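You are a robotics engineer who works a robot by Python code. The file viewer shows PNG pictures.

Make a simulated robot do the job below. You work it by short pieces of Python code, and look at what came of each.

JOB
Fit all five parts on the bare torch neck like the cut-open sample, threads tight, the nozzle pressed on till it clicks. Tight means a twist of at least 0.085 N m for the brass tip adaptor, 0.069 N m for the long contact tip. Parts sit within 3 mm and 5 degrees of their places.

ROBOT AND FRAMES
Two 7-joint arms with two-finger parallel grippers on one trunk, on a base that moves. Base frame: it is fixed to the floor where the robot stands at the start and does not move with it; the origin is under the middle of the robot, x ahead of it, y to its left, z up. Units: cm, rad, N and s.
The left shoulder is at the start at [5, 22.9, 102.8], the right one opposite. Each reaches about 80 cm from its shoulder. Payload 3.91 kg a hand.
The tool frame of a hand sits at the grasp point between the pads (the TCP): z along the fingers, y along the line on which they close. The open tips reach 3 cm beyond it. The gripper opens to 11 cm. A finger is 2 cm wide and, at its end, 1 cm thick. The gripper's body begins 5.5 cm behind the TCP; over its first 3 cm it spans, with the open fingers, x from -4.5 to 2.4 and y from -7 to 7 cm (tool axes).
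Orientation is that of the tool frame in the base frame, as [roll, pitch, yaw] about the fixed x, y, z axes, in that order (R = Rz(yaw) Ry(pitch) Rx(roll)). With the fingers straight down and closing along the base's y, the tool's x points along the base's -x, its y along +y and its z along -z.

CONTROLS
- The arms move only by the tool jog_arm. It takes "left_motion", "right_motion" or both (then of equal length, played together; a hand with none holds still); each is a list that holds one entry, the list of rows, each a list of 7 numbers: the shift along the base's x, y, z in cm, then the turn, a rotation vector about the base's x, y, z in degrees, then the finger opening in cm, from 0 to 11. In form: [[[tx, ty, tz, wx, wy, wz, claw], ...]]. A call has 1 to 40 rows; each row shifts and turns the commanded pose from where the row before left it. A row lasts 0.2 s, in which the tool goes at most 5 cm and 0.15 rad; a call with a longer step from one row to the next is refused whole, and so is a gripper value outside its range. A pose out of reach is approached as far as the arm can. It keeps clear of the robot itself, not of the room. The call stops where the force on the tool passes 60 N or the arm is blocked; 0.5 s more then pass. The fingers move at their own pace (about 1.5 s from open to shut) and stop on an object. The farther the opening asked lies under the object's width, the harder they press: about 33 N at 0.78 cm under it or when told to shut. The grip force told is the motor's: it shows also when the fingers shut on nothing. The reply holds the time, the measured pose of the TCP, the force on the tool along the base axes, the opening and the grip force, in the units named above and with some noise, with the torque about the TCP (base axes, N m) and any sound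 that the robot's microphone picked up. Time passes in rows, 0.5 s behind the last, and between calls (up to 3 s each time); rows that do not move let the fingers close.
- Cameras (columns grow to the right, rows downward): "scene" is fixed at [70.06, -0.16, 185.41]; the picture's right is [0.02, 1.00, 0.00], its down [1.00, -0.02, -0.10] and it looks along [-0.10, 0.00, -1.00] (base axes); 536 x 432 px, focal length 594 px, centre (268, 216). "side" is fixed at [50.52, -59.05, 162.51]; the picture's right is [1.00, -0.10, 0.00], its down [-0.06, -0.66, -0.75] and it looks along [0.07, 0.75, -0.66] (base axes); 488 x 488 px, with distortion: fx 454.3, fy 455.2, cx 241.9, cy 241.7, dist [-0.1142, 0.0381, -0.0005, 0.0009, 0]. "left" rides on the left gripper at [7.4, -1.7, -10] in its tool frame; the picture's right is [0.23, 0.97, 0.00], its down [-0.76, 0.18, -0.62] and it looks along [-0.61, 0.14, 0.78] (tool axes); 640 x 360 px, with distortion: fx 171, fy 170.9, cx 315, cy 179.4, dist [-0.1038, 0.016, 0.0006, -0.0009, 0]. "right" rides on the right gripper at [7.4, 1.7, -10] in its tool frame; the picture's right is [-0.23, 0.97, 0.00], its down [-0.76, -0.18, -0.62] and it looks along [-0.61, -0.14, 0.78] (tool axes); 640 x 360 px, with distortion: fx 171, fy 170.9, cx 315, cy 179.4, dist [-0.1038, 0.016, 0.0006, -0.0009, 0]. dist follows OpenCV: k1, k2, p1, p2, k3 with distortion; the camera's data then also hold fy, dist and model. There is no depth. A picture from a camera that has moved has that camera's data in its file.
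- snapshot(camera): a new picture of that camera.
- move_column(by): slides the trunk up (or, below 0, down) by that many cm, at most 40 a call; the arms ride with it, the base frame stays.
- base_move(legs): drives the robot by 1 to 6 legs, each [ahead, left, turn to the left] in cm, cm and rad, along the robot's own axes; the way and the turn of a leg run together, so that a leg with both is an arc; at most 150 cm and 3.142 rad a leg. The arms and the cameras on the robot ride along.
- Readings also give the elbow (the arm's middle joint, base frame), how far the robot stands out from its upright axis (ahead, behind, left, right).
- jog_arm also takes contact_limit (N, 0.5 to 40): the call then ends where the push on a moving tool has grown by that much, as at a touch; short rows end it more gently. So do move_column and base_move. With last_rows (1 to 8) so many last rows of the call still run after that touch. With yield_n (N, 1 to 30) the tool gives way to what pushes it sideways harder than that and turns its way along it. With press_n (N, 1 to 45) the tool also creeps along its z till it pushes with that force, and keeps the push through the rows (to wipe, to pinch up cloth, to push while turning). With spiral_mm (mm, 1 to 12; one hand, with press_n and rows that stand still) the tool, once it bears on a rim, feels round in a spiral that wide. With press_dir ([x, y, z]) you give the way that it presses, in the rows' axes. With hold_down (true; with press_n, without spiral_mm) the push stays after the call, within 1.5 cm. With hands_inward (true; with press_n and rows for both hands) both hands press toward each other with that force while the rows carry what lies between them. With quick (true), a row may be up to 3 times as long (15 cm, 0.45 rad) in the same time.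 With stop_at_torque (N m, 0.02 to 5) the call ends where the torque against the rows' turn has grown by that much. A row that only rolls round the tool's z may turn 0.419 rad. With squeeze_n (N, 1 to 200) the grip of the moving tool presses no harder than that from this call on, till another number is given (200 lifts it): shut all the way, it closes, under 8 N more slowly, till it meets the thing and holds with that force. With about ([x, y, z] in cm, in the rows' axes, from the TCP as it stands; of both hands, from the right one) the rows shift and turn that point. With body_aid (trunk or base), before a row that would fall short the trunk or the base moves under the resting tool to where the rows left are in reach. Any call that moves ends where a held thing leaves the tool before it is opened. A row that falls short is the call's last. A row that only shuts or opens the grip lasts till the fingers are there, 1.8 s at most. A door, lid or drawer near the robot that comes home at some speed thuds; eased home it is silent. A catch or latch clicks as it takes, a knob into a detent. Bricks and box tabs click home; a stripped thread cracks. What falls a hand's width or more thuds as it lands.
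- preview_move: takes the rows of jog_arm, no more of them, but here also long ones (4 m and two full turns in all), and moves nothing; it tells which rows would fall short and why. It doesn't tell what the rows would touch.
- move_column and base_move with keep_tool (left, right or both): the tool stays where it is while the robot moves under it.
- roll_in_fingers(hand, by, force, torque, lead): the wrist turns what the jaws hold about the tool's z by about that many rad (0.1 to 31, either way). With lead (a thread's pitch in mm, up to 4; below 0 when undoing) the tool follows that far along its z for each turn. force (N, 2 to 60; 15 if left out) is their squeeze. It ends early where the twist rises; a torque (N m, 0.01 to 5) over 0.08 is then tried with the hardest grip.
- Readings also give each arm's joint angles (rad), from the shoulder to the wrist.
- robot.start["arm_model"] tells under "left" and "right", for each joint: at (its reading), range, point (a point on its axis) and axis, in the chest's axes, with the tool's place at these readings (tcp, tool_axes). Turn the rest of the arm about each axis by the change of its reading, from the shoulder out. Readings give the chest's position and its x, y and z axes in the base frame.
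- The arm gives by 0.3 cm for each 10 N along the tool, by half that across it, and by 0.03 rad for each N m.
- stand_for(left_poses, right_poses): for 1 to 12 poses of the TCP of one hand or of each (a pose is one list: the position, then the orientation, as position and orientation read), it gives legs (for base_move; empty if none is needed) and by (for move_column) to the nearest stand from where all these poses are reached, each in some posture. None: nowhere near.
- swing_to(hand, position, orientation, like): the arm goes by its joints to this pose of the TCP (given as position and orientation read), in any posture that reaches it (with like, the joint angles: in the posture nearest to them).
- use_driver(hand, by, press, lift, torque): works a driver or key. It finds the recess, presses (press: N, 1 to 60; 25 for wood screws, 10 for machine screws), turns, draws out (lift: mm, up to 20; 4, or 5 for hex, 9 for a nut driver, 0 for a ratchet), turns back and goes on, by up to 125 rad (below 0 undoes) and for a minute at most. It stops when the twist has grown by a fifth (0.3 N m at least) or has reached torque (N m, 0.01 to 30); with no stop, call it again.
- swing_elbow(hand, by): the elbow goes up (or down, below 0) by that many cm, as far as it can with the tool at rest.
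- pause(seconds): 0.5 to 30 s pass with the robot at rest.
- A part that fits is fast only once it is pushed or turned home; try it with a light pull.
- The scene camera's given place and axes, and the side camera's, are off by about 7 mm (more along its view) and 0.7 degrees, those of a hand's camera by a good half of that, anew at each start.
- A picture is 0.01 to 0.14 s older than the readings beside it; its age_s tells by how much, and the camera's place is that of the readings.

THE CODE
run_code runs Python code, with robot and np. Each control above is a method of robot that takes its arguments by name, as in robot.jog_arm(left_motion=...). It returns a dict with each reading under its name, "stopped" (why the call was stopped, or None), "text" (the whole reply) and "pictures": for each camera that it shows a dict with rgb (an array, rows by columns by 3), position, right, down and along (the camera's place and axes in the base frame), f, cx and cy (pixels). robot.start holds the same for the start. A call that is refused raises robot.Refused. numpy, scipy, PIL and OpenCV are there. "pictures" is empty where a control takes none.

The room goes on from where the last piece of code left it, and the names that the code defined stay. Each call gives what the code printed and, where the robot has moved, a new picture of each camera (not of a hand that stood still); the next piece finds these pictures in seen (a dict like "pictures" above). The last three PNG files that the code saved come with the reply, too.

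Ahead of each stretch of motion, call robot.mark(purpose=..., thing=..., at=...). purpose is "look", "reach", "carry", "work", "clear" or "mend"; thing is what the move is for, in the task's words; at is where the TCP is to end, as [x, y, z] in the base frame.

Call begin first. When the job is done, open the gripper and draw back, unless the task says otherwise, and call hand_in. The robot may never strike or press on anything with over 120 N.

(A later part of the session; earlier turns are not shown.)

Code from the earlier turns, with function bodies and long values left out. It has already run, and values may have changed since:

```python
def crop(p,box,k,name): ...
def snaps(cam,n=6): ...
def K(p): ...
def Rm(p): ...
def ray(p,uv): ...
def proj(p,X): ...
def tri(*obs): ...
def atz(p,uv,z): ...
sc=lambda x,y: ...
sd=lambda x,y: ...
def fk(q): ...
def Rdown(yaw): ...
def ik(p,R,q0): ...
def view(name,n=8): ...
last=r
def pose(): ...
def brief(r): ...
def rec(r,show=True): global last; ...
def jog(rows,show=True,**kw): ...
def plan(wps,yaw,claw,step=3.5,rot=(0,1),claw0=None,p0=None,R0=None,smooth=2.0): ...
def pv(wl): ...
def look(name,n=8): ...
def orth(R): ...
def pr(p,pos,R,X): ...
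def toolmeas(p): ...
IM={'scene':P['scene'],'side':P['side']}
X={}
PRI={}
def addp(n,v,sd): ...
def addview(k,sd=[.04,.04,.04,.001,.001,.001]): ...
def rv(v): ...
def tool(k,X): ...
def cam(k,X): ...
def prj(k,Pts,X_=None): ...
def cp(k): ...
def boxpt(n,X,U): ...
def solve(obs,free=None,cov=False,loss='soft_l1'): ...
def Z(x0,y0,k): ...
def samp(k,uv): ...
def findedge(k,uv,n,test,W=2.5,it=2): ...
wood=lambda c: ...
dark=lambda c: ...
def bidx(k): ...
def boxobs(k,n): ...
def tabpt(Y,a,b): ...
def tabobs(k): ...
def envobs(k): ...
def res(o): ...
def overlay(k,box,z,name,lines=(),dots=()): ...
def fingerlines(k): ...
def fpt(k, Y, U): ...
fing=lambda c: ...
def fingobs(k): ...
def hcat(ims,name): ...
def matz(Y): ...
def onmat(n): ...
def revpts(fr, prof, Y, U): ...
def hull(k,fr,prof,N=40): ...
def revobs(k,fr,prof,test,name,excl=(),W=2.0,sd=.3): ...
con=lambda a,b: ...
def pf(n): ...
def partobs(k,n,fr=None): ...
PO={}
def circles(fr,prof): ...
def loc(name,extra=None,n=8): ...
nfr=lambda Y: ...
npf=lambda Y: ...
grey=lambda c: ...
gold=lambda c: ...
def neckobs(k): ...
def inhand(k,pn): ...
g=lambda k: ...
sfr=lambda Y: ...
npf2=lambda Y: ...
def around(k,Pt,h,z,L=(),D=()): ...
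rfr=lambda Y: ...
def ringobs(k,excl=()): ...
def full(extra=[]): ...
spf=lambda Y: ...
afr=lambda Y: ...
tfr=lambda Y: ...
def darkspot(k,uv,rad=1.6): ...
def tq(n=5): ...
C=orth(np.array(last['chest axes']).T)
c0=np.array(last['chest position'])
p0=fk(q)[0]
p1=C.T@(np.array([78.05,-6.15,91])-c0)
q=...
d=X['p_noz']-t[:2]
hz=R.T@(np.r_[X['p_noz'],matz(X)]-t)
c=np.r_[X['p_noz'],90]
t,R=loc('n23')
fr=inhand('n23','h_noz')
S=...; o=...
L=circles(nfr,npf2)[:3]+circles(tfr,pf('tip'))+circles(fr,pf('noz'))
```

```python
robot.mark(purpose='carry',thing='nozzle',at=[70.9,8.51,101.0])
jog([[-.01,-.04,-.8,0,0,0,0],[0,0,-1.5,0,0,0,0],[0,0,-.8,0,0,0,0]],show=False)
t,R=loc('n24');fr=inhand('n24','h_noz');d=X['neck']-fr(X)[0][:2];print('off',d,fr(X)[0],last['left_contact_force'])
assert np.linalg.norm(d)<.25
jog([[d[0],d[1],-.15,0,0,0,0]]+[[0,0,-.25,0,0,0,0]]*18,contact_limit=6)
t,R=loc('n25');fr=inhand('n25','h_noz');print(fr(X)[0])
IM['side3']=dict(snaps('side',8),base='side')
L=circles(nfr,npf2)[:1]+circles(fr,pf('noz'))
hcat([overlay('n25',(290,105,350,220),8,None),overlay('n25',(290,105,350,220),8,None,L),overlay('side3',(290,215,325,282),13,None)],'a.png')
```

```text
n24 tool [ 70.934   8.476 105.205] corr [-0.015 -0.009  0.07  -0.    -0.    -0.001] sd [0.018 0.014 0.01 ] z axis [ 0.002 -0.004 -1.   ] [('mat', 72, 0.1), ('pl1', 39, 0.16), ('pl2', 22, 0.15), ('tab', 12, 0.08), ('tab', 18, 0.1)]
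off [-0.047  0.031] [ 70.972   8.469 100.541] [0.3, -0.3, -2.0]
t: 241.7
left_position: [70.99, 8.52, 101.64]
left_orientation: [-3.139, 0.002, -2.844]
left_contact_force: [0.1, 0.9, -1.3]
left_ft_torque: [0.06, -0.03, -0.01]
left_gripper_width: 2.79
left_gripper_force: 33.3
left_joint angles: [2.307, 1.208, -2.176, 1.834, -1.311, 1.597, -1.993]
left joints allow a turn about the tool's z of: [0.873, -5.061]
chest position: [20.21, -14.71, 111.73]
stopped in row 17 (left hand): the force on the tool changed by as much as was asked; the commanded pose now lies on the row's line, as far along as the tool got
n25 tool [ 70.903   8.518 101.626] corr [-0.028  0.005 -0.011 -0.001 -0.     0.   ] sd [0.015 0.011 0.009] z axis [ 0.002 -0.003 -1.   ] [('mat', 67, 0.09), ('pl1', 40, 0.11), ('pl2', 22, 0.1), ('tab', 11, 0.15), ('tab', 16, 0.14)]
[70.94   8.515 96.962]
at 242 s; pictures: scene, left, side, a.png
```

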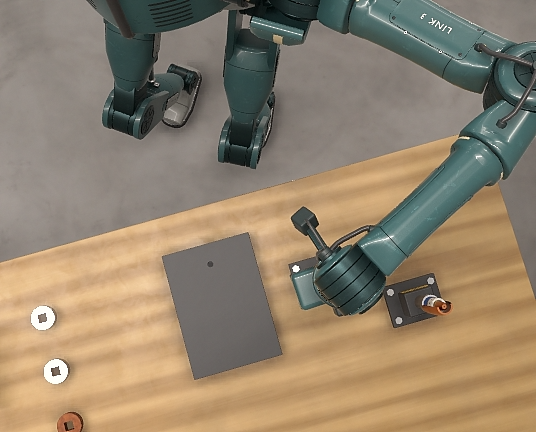

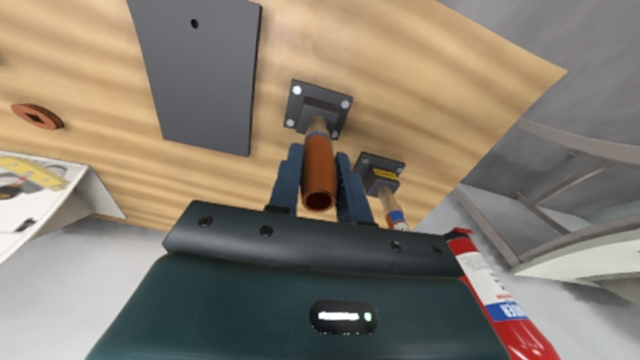

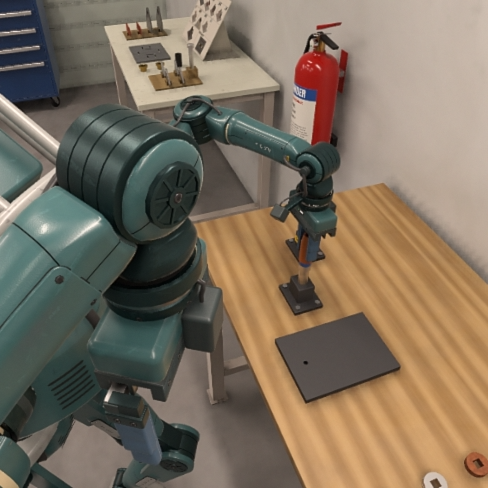

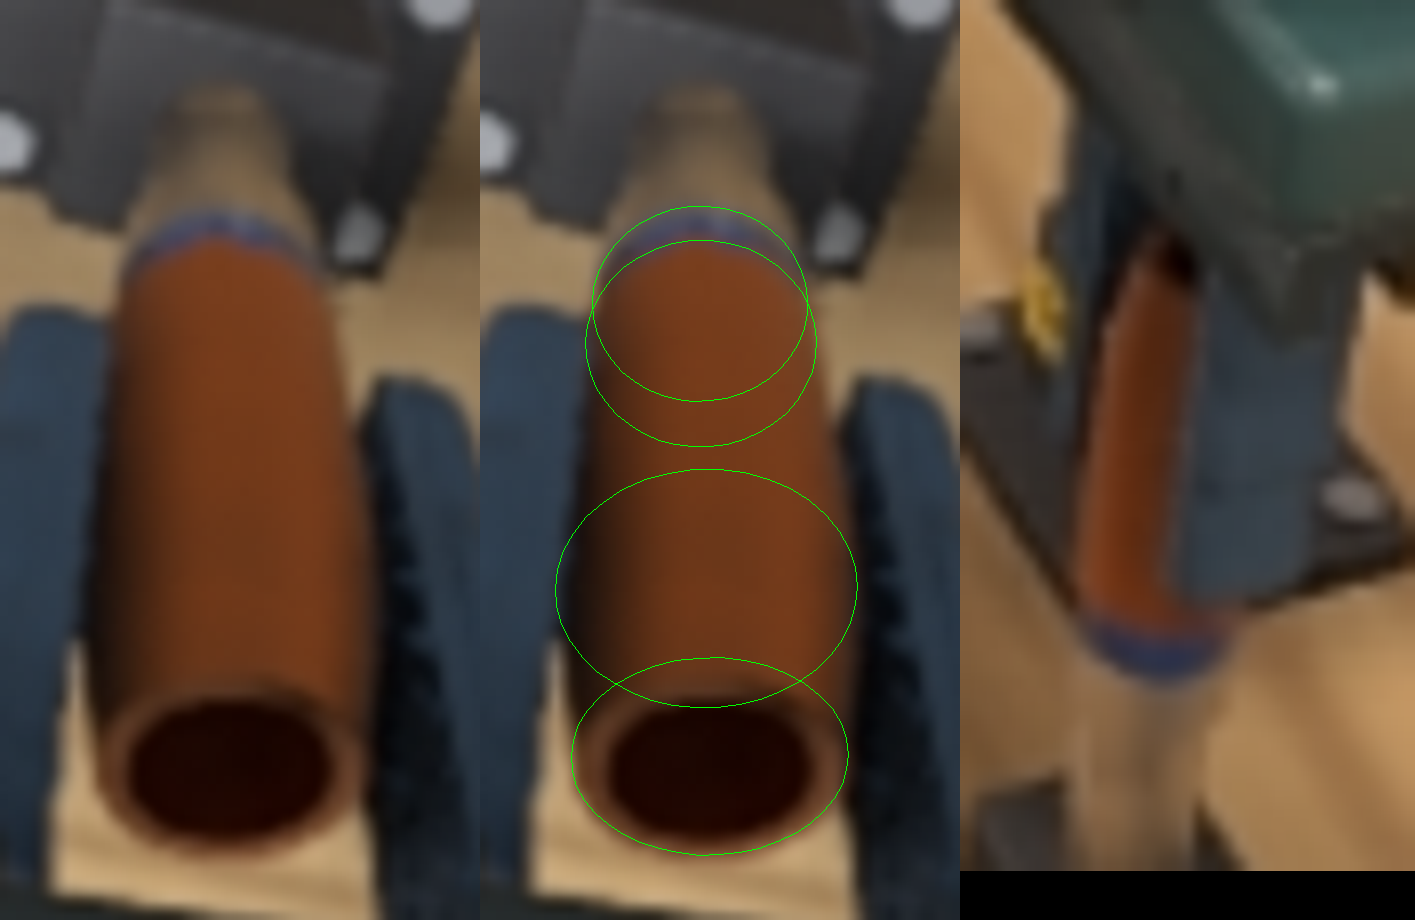

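```python
robot.mark(purpose='work',thing='nozzle',at=[70.9,8.52,100.6])
jog([[0,0,-.15,0,0,0,0]]*14,contact_limit=30)
t,R=loc('n26');fr=inhand('n26','h_noz');print(fr(X)[0])
IM['side3']=dict(snaps('side',8),base='side')
L=circles(nfr,npf2)[:1]+circles(fr,pf('noz'))
hcat([overlay('n26',(290,105,350,220),8,None),overlay('n26',(290,105,350,220),8,None,L),overlay('side3',(290,215,325,282),13,None)],'a.png')
```

```text
t: 244.7
left_position: [71.01, 8.53, 100.55]
left_orientation: [-3.137, 0.008, -2.84]
left_contact_force: [-0.1, 4.4, 19.5]
left_ft_torque: [0.16, 0.09, 0.12]
left_gripper_width: 2.79
left_gripper_force: 33.4
left_joint angles: [2.217, 1.23, -2.1, 1.845, -1.354, 1.595, -1.981]
left joints allow a turn about the tool's z of: [1.047, -4.887]
chest position: [20.18, -14.91, 111.69]
heard: snap
n26 tool [ 70.896   8.519 100.549] corr [-0.123  0.024 -0.033  0.     0.001 -0.002] sd [0.014 0.011 0.008] z axis [ 0.007 -0.002 -1.   ] [('mat', 68, 0.1), ('pl1', 35, 0.13), ('pl2', 22, 0.1), ('tab', 11, 0.06), ('tab', 16, 0.08)]
[70.957  8.52  95.885]
at 245 s; pictures: scene, left, side, a.png
```

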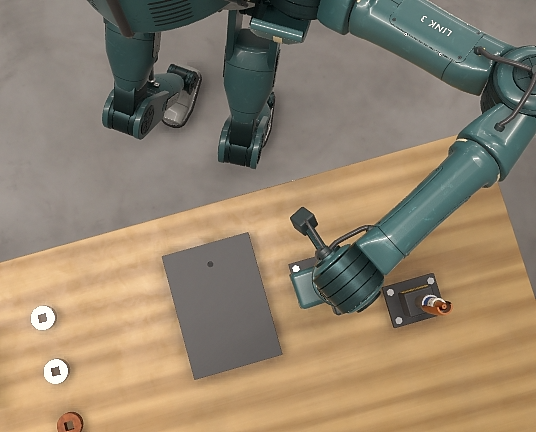

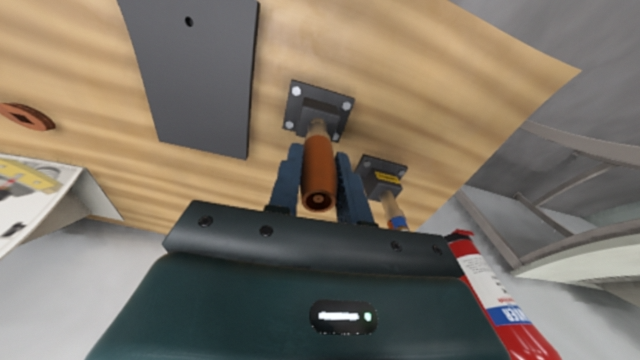

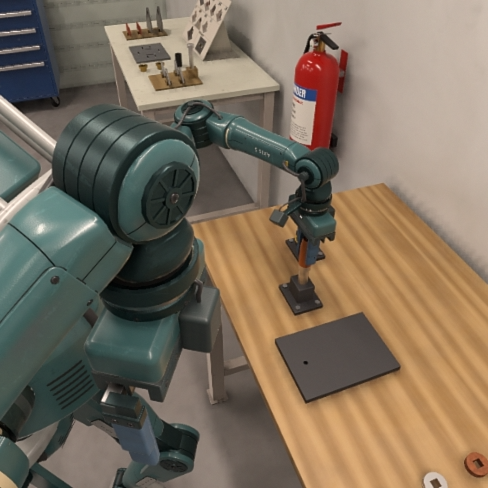

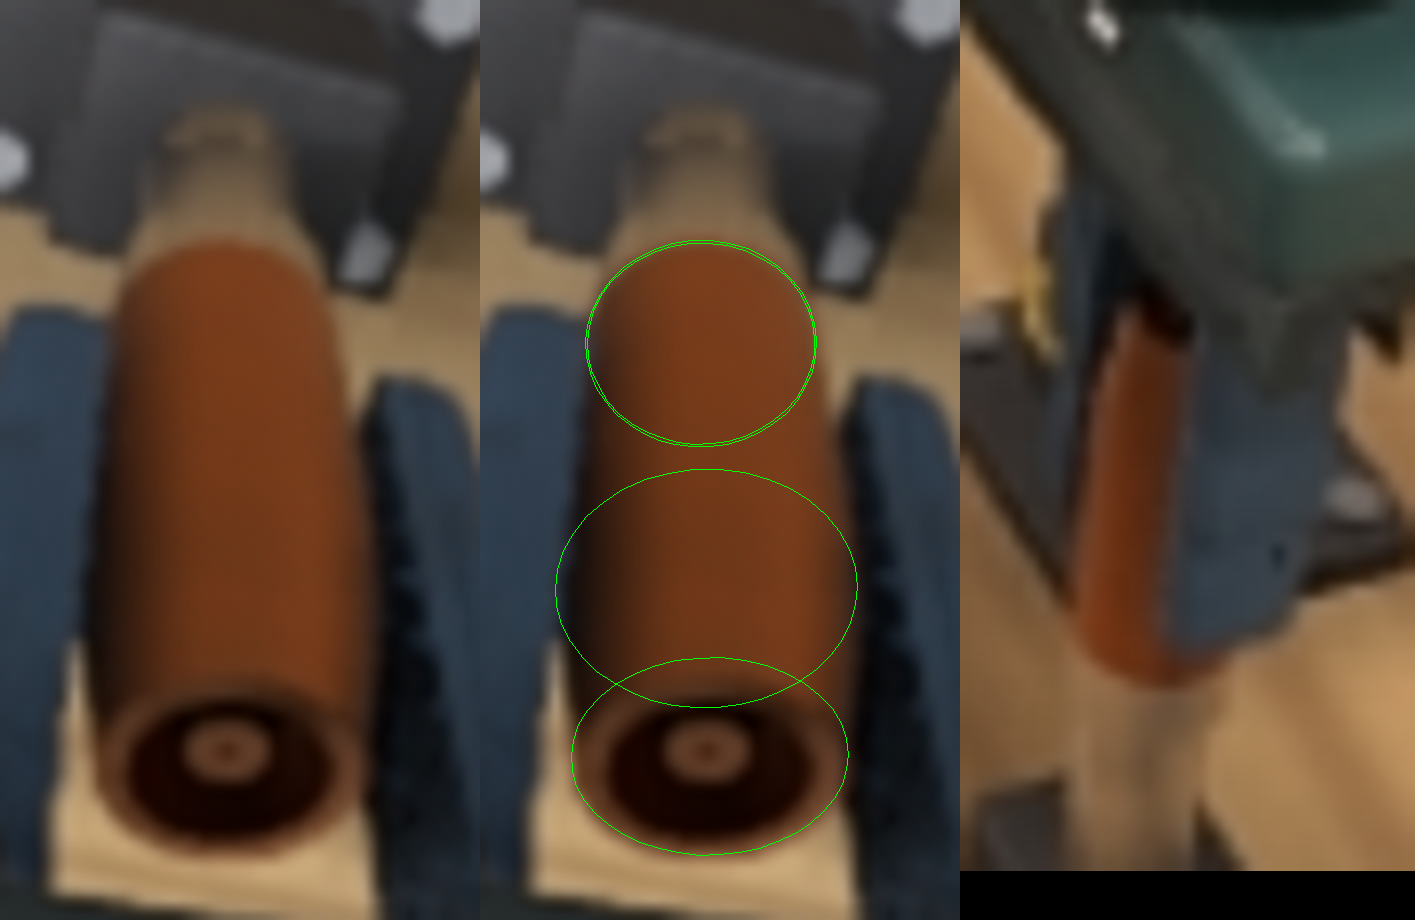

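```python
robot.mark(purpose='work',thing='nozzle',at=[70.9,8.52,100.65])
jog([[0,0,.3,0,0,0,0]]*3+[[0,0,.15,0,0,0,0]]*2+[[0,0,0,0,0,0,0]]*4)
t,R=loc('n27');fr=inhand('n27','h_noz');print(fr(X)[0])
IM['side3']=dict(snaps('side',8),base='side')
L=circles(nfr,npf2)[:1]+circles(fr,pf('noz'))
hcat([overlay('n27',(290,105,350,220),8,None),overlay('n27',(290,105,350,220),8,None,L),overlay('side3',(290,215,325,282),13,None)],'a.png')
z8=Z(290,105,8);print(darkspot('n26',z8(228,750),1.3),darkspot('n27',z8(228,750),1.3))
```

```text
t: 246.6
left_position: [71.04, 8.54, 100.55]
left_orientation: [-3.139, -0.002, -2.843]
left_contact_force: [-1.3, 1.5, -8.1]
left_mean force: [-0.71, 0.66, -7.27]
left_ft_torque: [0.03, 0.01, 0.04]
left_gripper_width: 2.79
left_gripper_force: 32.6
left_joint angles: [2.217, 1.23, -2.093, 1.847, -1.349, 1.604, -1.981]
left joints allow a turn about the tool's z of: [1.047, -5.061]
chest position: [20.28, -14.74, 111.76]
n27 tool [ 70.915   8.536 100.546] corr [-0.027  0.011  0.07  -0.    -0.     0.   ] sd [0.014 0.011 0.008] z axis [ 0.001 -0.004 -1.   ] [('mat', 68, 0.07), ('pl1', 35, 0.12), ('pl2', 22, 0.07), ('tab', 11, 0.12), ('tab', 16, 0.12)]
[70.946  8.531 95.882]
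[317.923 198.371] [317.916 198.284]
at 247 s; pictures: scene, side, a.png
```

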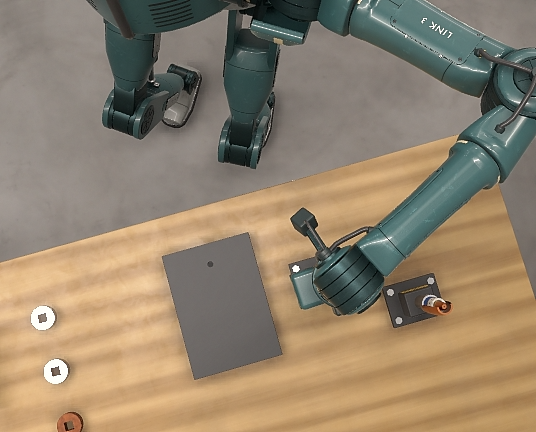

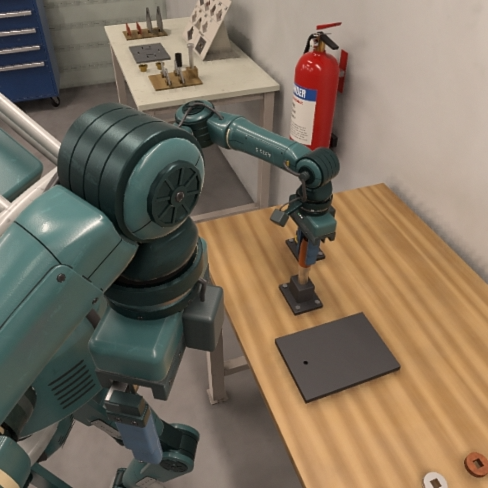

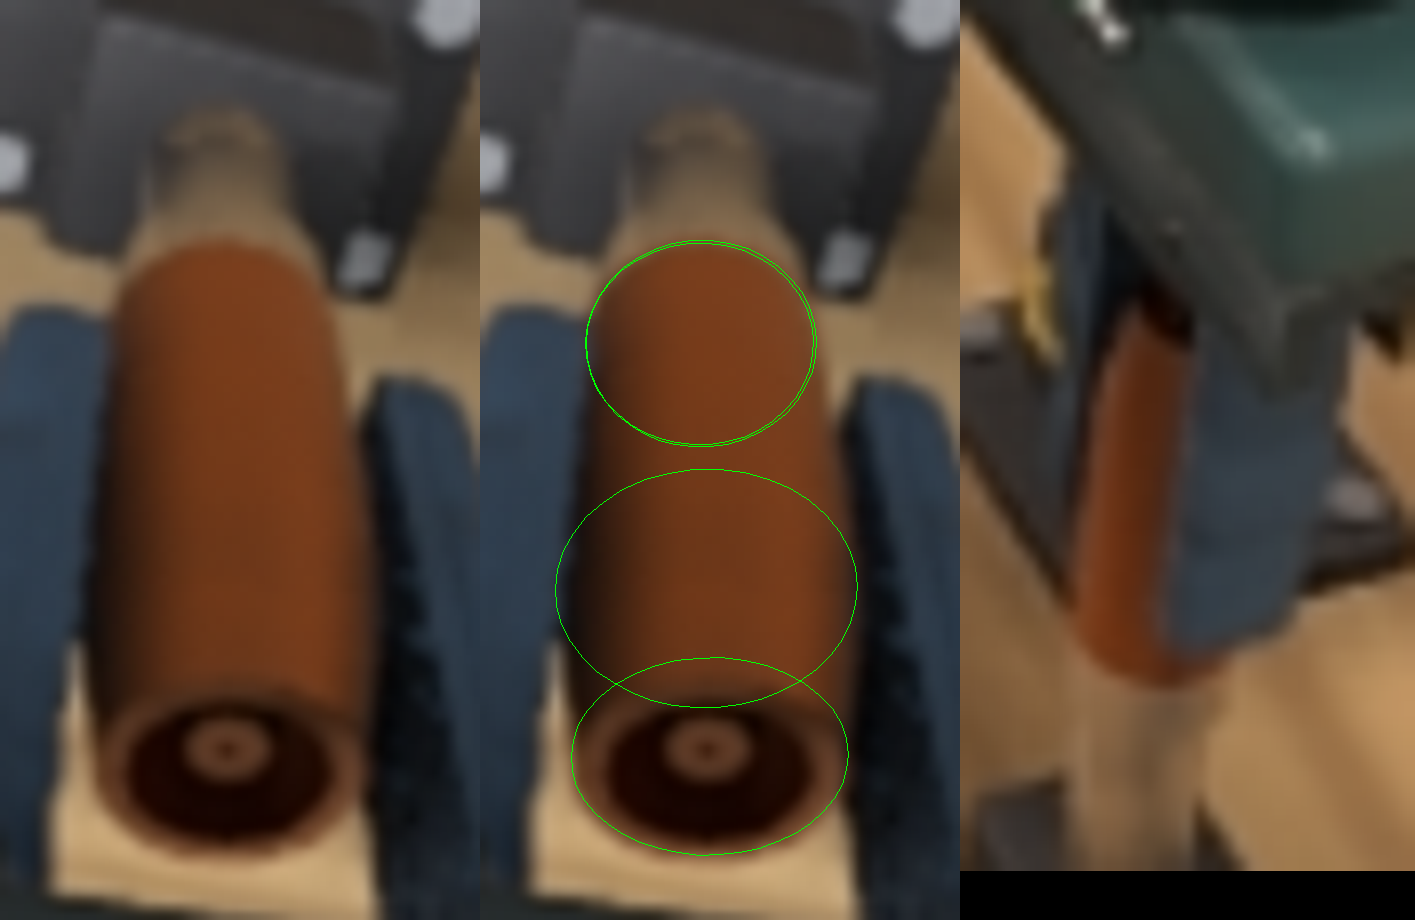

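```python
robot.mark(purpose='clear',thing='nozzle',at=[62,8.5,114])
jog([[0,0,0,0,0,0,4.6]]+plan([[70.9,8.53,110],[62,8.5,114]],0.3,7,claw0=4.6,p0=t,R0=R,smooth=3,step=4))
t,R=loc('end')
IM['side3']=dict(snaps('side',8),base='side');IM['scene3']=dict(snaps('scene',8),base='scene')
ffr=lambda Y:(np.r_[Y['neck'],95.95],np.eye(3));L=circles(ffr,pf('noz'))+circles(lambda Y:(np.r_[75.12,24.05,95.95],np.eye(3)),pf('noz'))
hcat([overlay('side3',(275,180,335,320),6,None),overlay('side3',(275,180,335,320),6,None,L),overlay('scene3',(280,235,465,335),4,None)],'a.png')
```

```text
t: 249.7
left_position: [61.91, 8.37, 114.42]
left_orientation: [-3.134, -0.001, -2.844]
left_contact_force: [0.1, 0.0, -0.8]
left_ft_torque: [-0.02, 0.0, 0.01]
left_gripper_width: 6.97
left_gripper_force: 0.1
left_joint angles: [2.503, 1.264, -1.894, 1.962, -1.079, 1.981, -1.785]
left joints allow a turn about the tool's z of: [1.222, -4.887]
chest position: [20.16, -14.62, 111.6]
end tool [ 61.976   8.437 114.294] corr [-0.003  0.074 -0.003  0.002  0.001 -0.   ] sd [0.023 0.023 0.018] z axis [ 0.003 -0.006 -1.   ] [('mat', 93, 0.1), ('pl1', 36, 0.16), ('pl2', 29, 0.17), ('tab', 31, 0.23), ('tab', 13, 0.12)]
at 250 s; pictures: scene, left, side, a.png
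```

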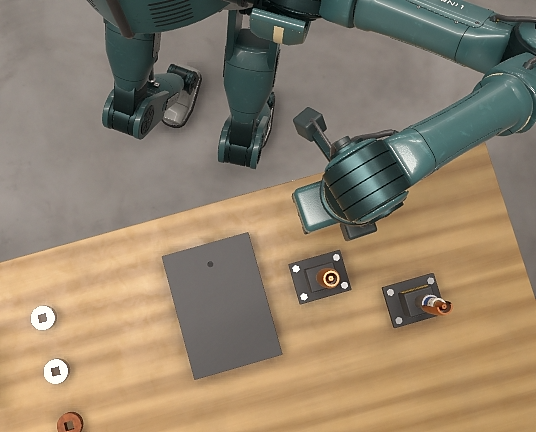

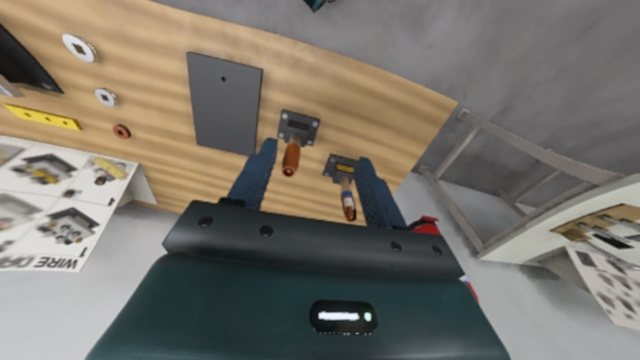

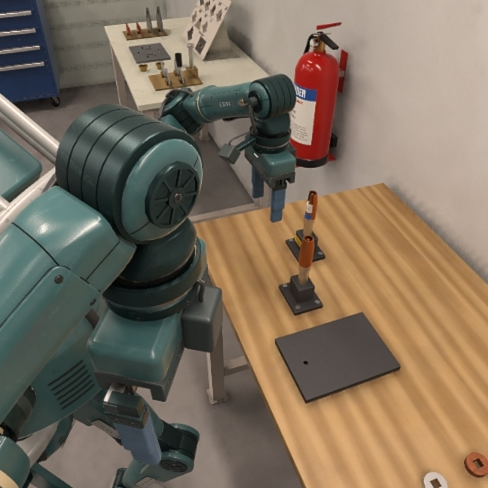

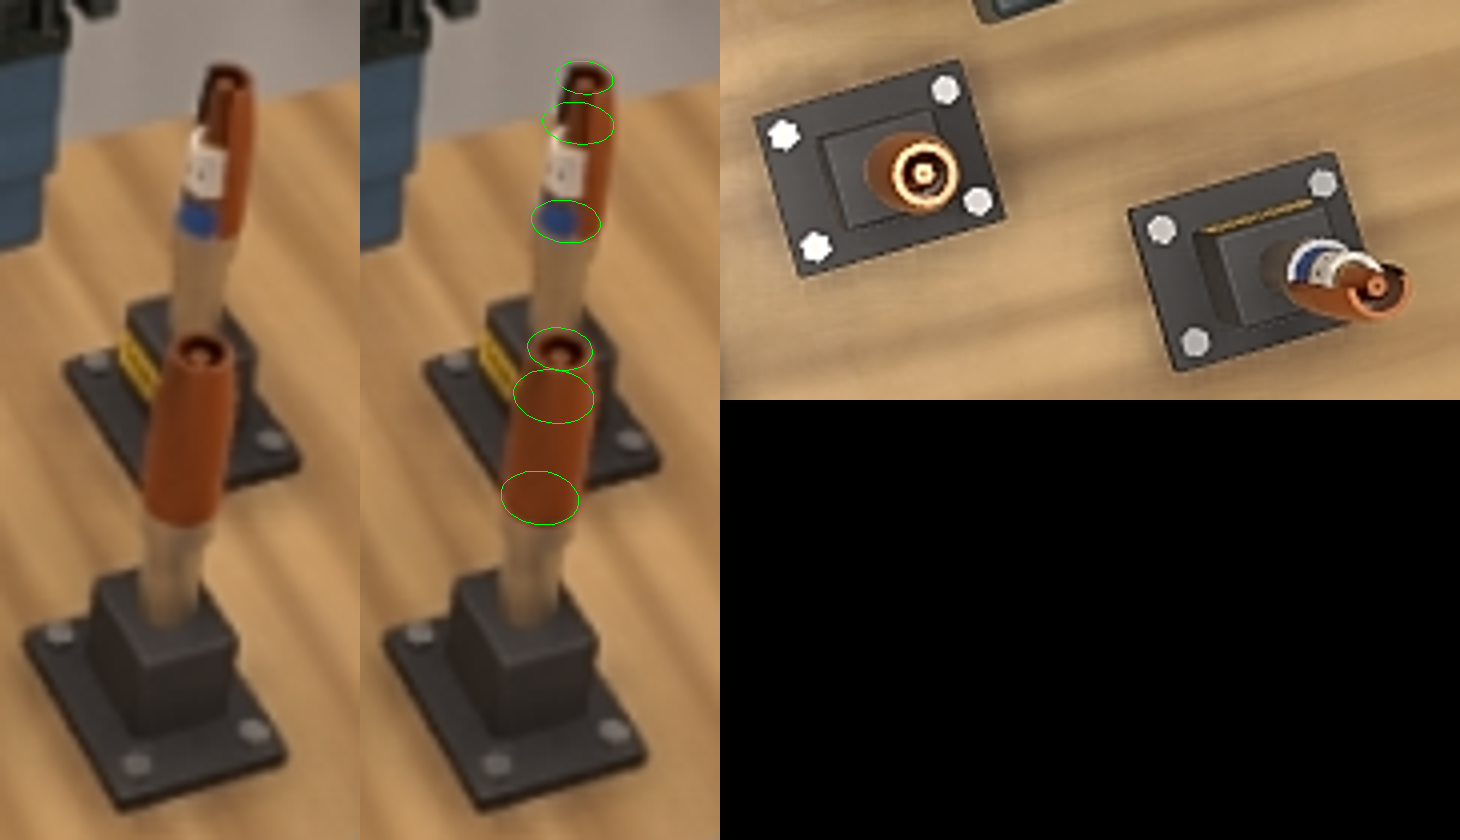

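Request:
hand_in()

```text
Handed in.
```

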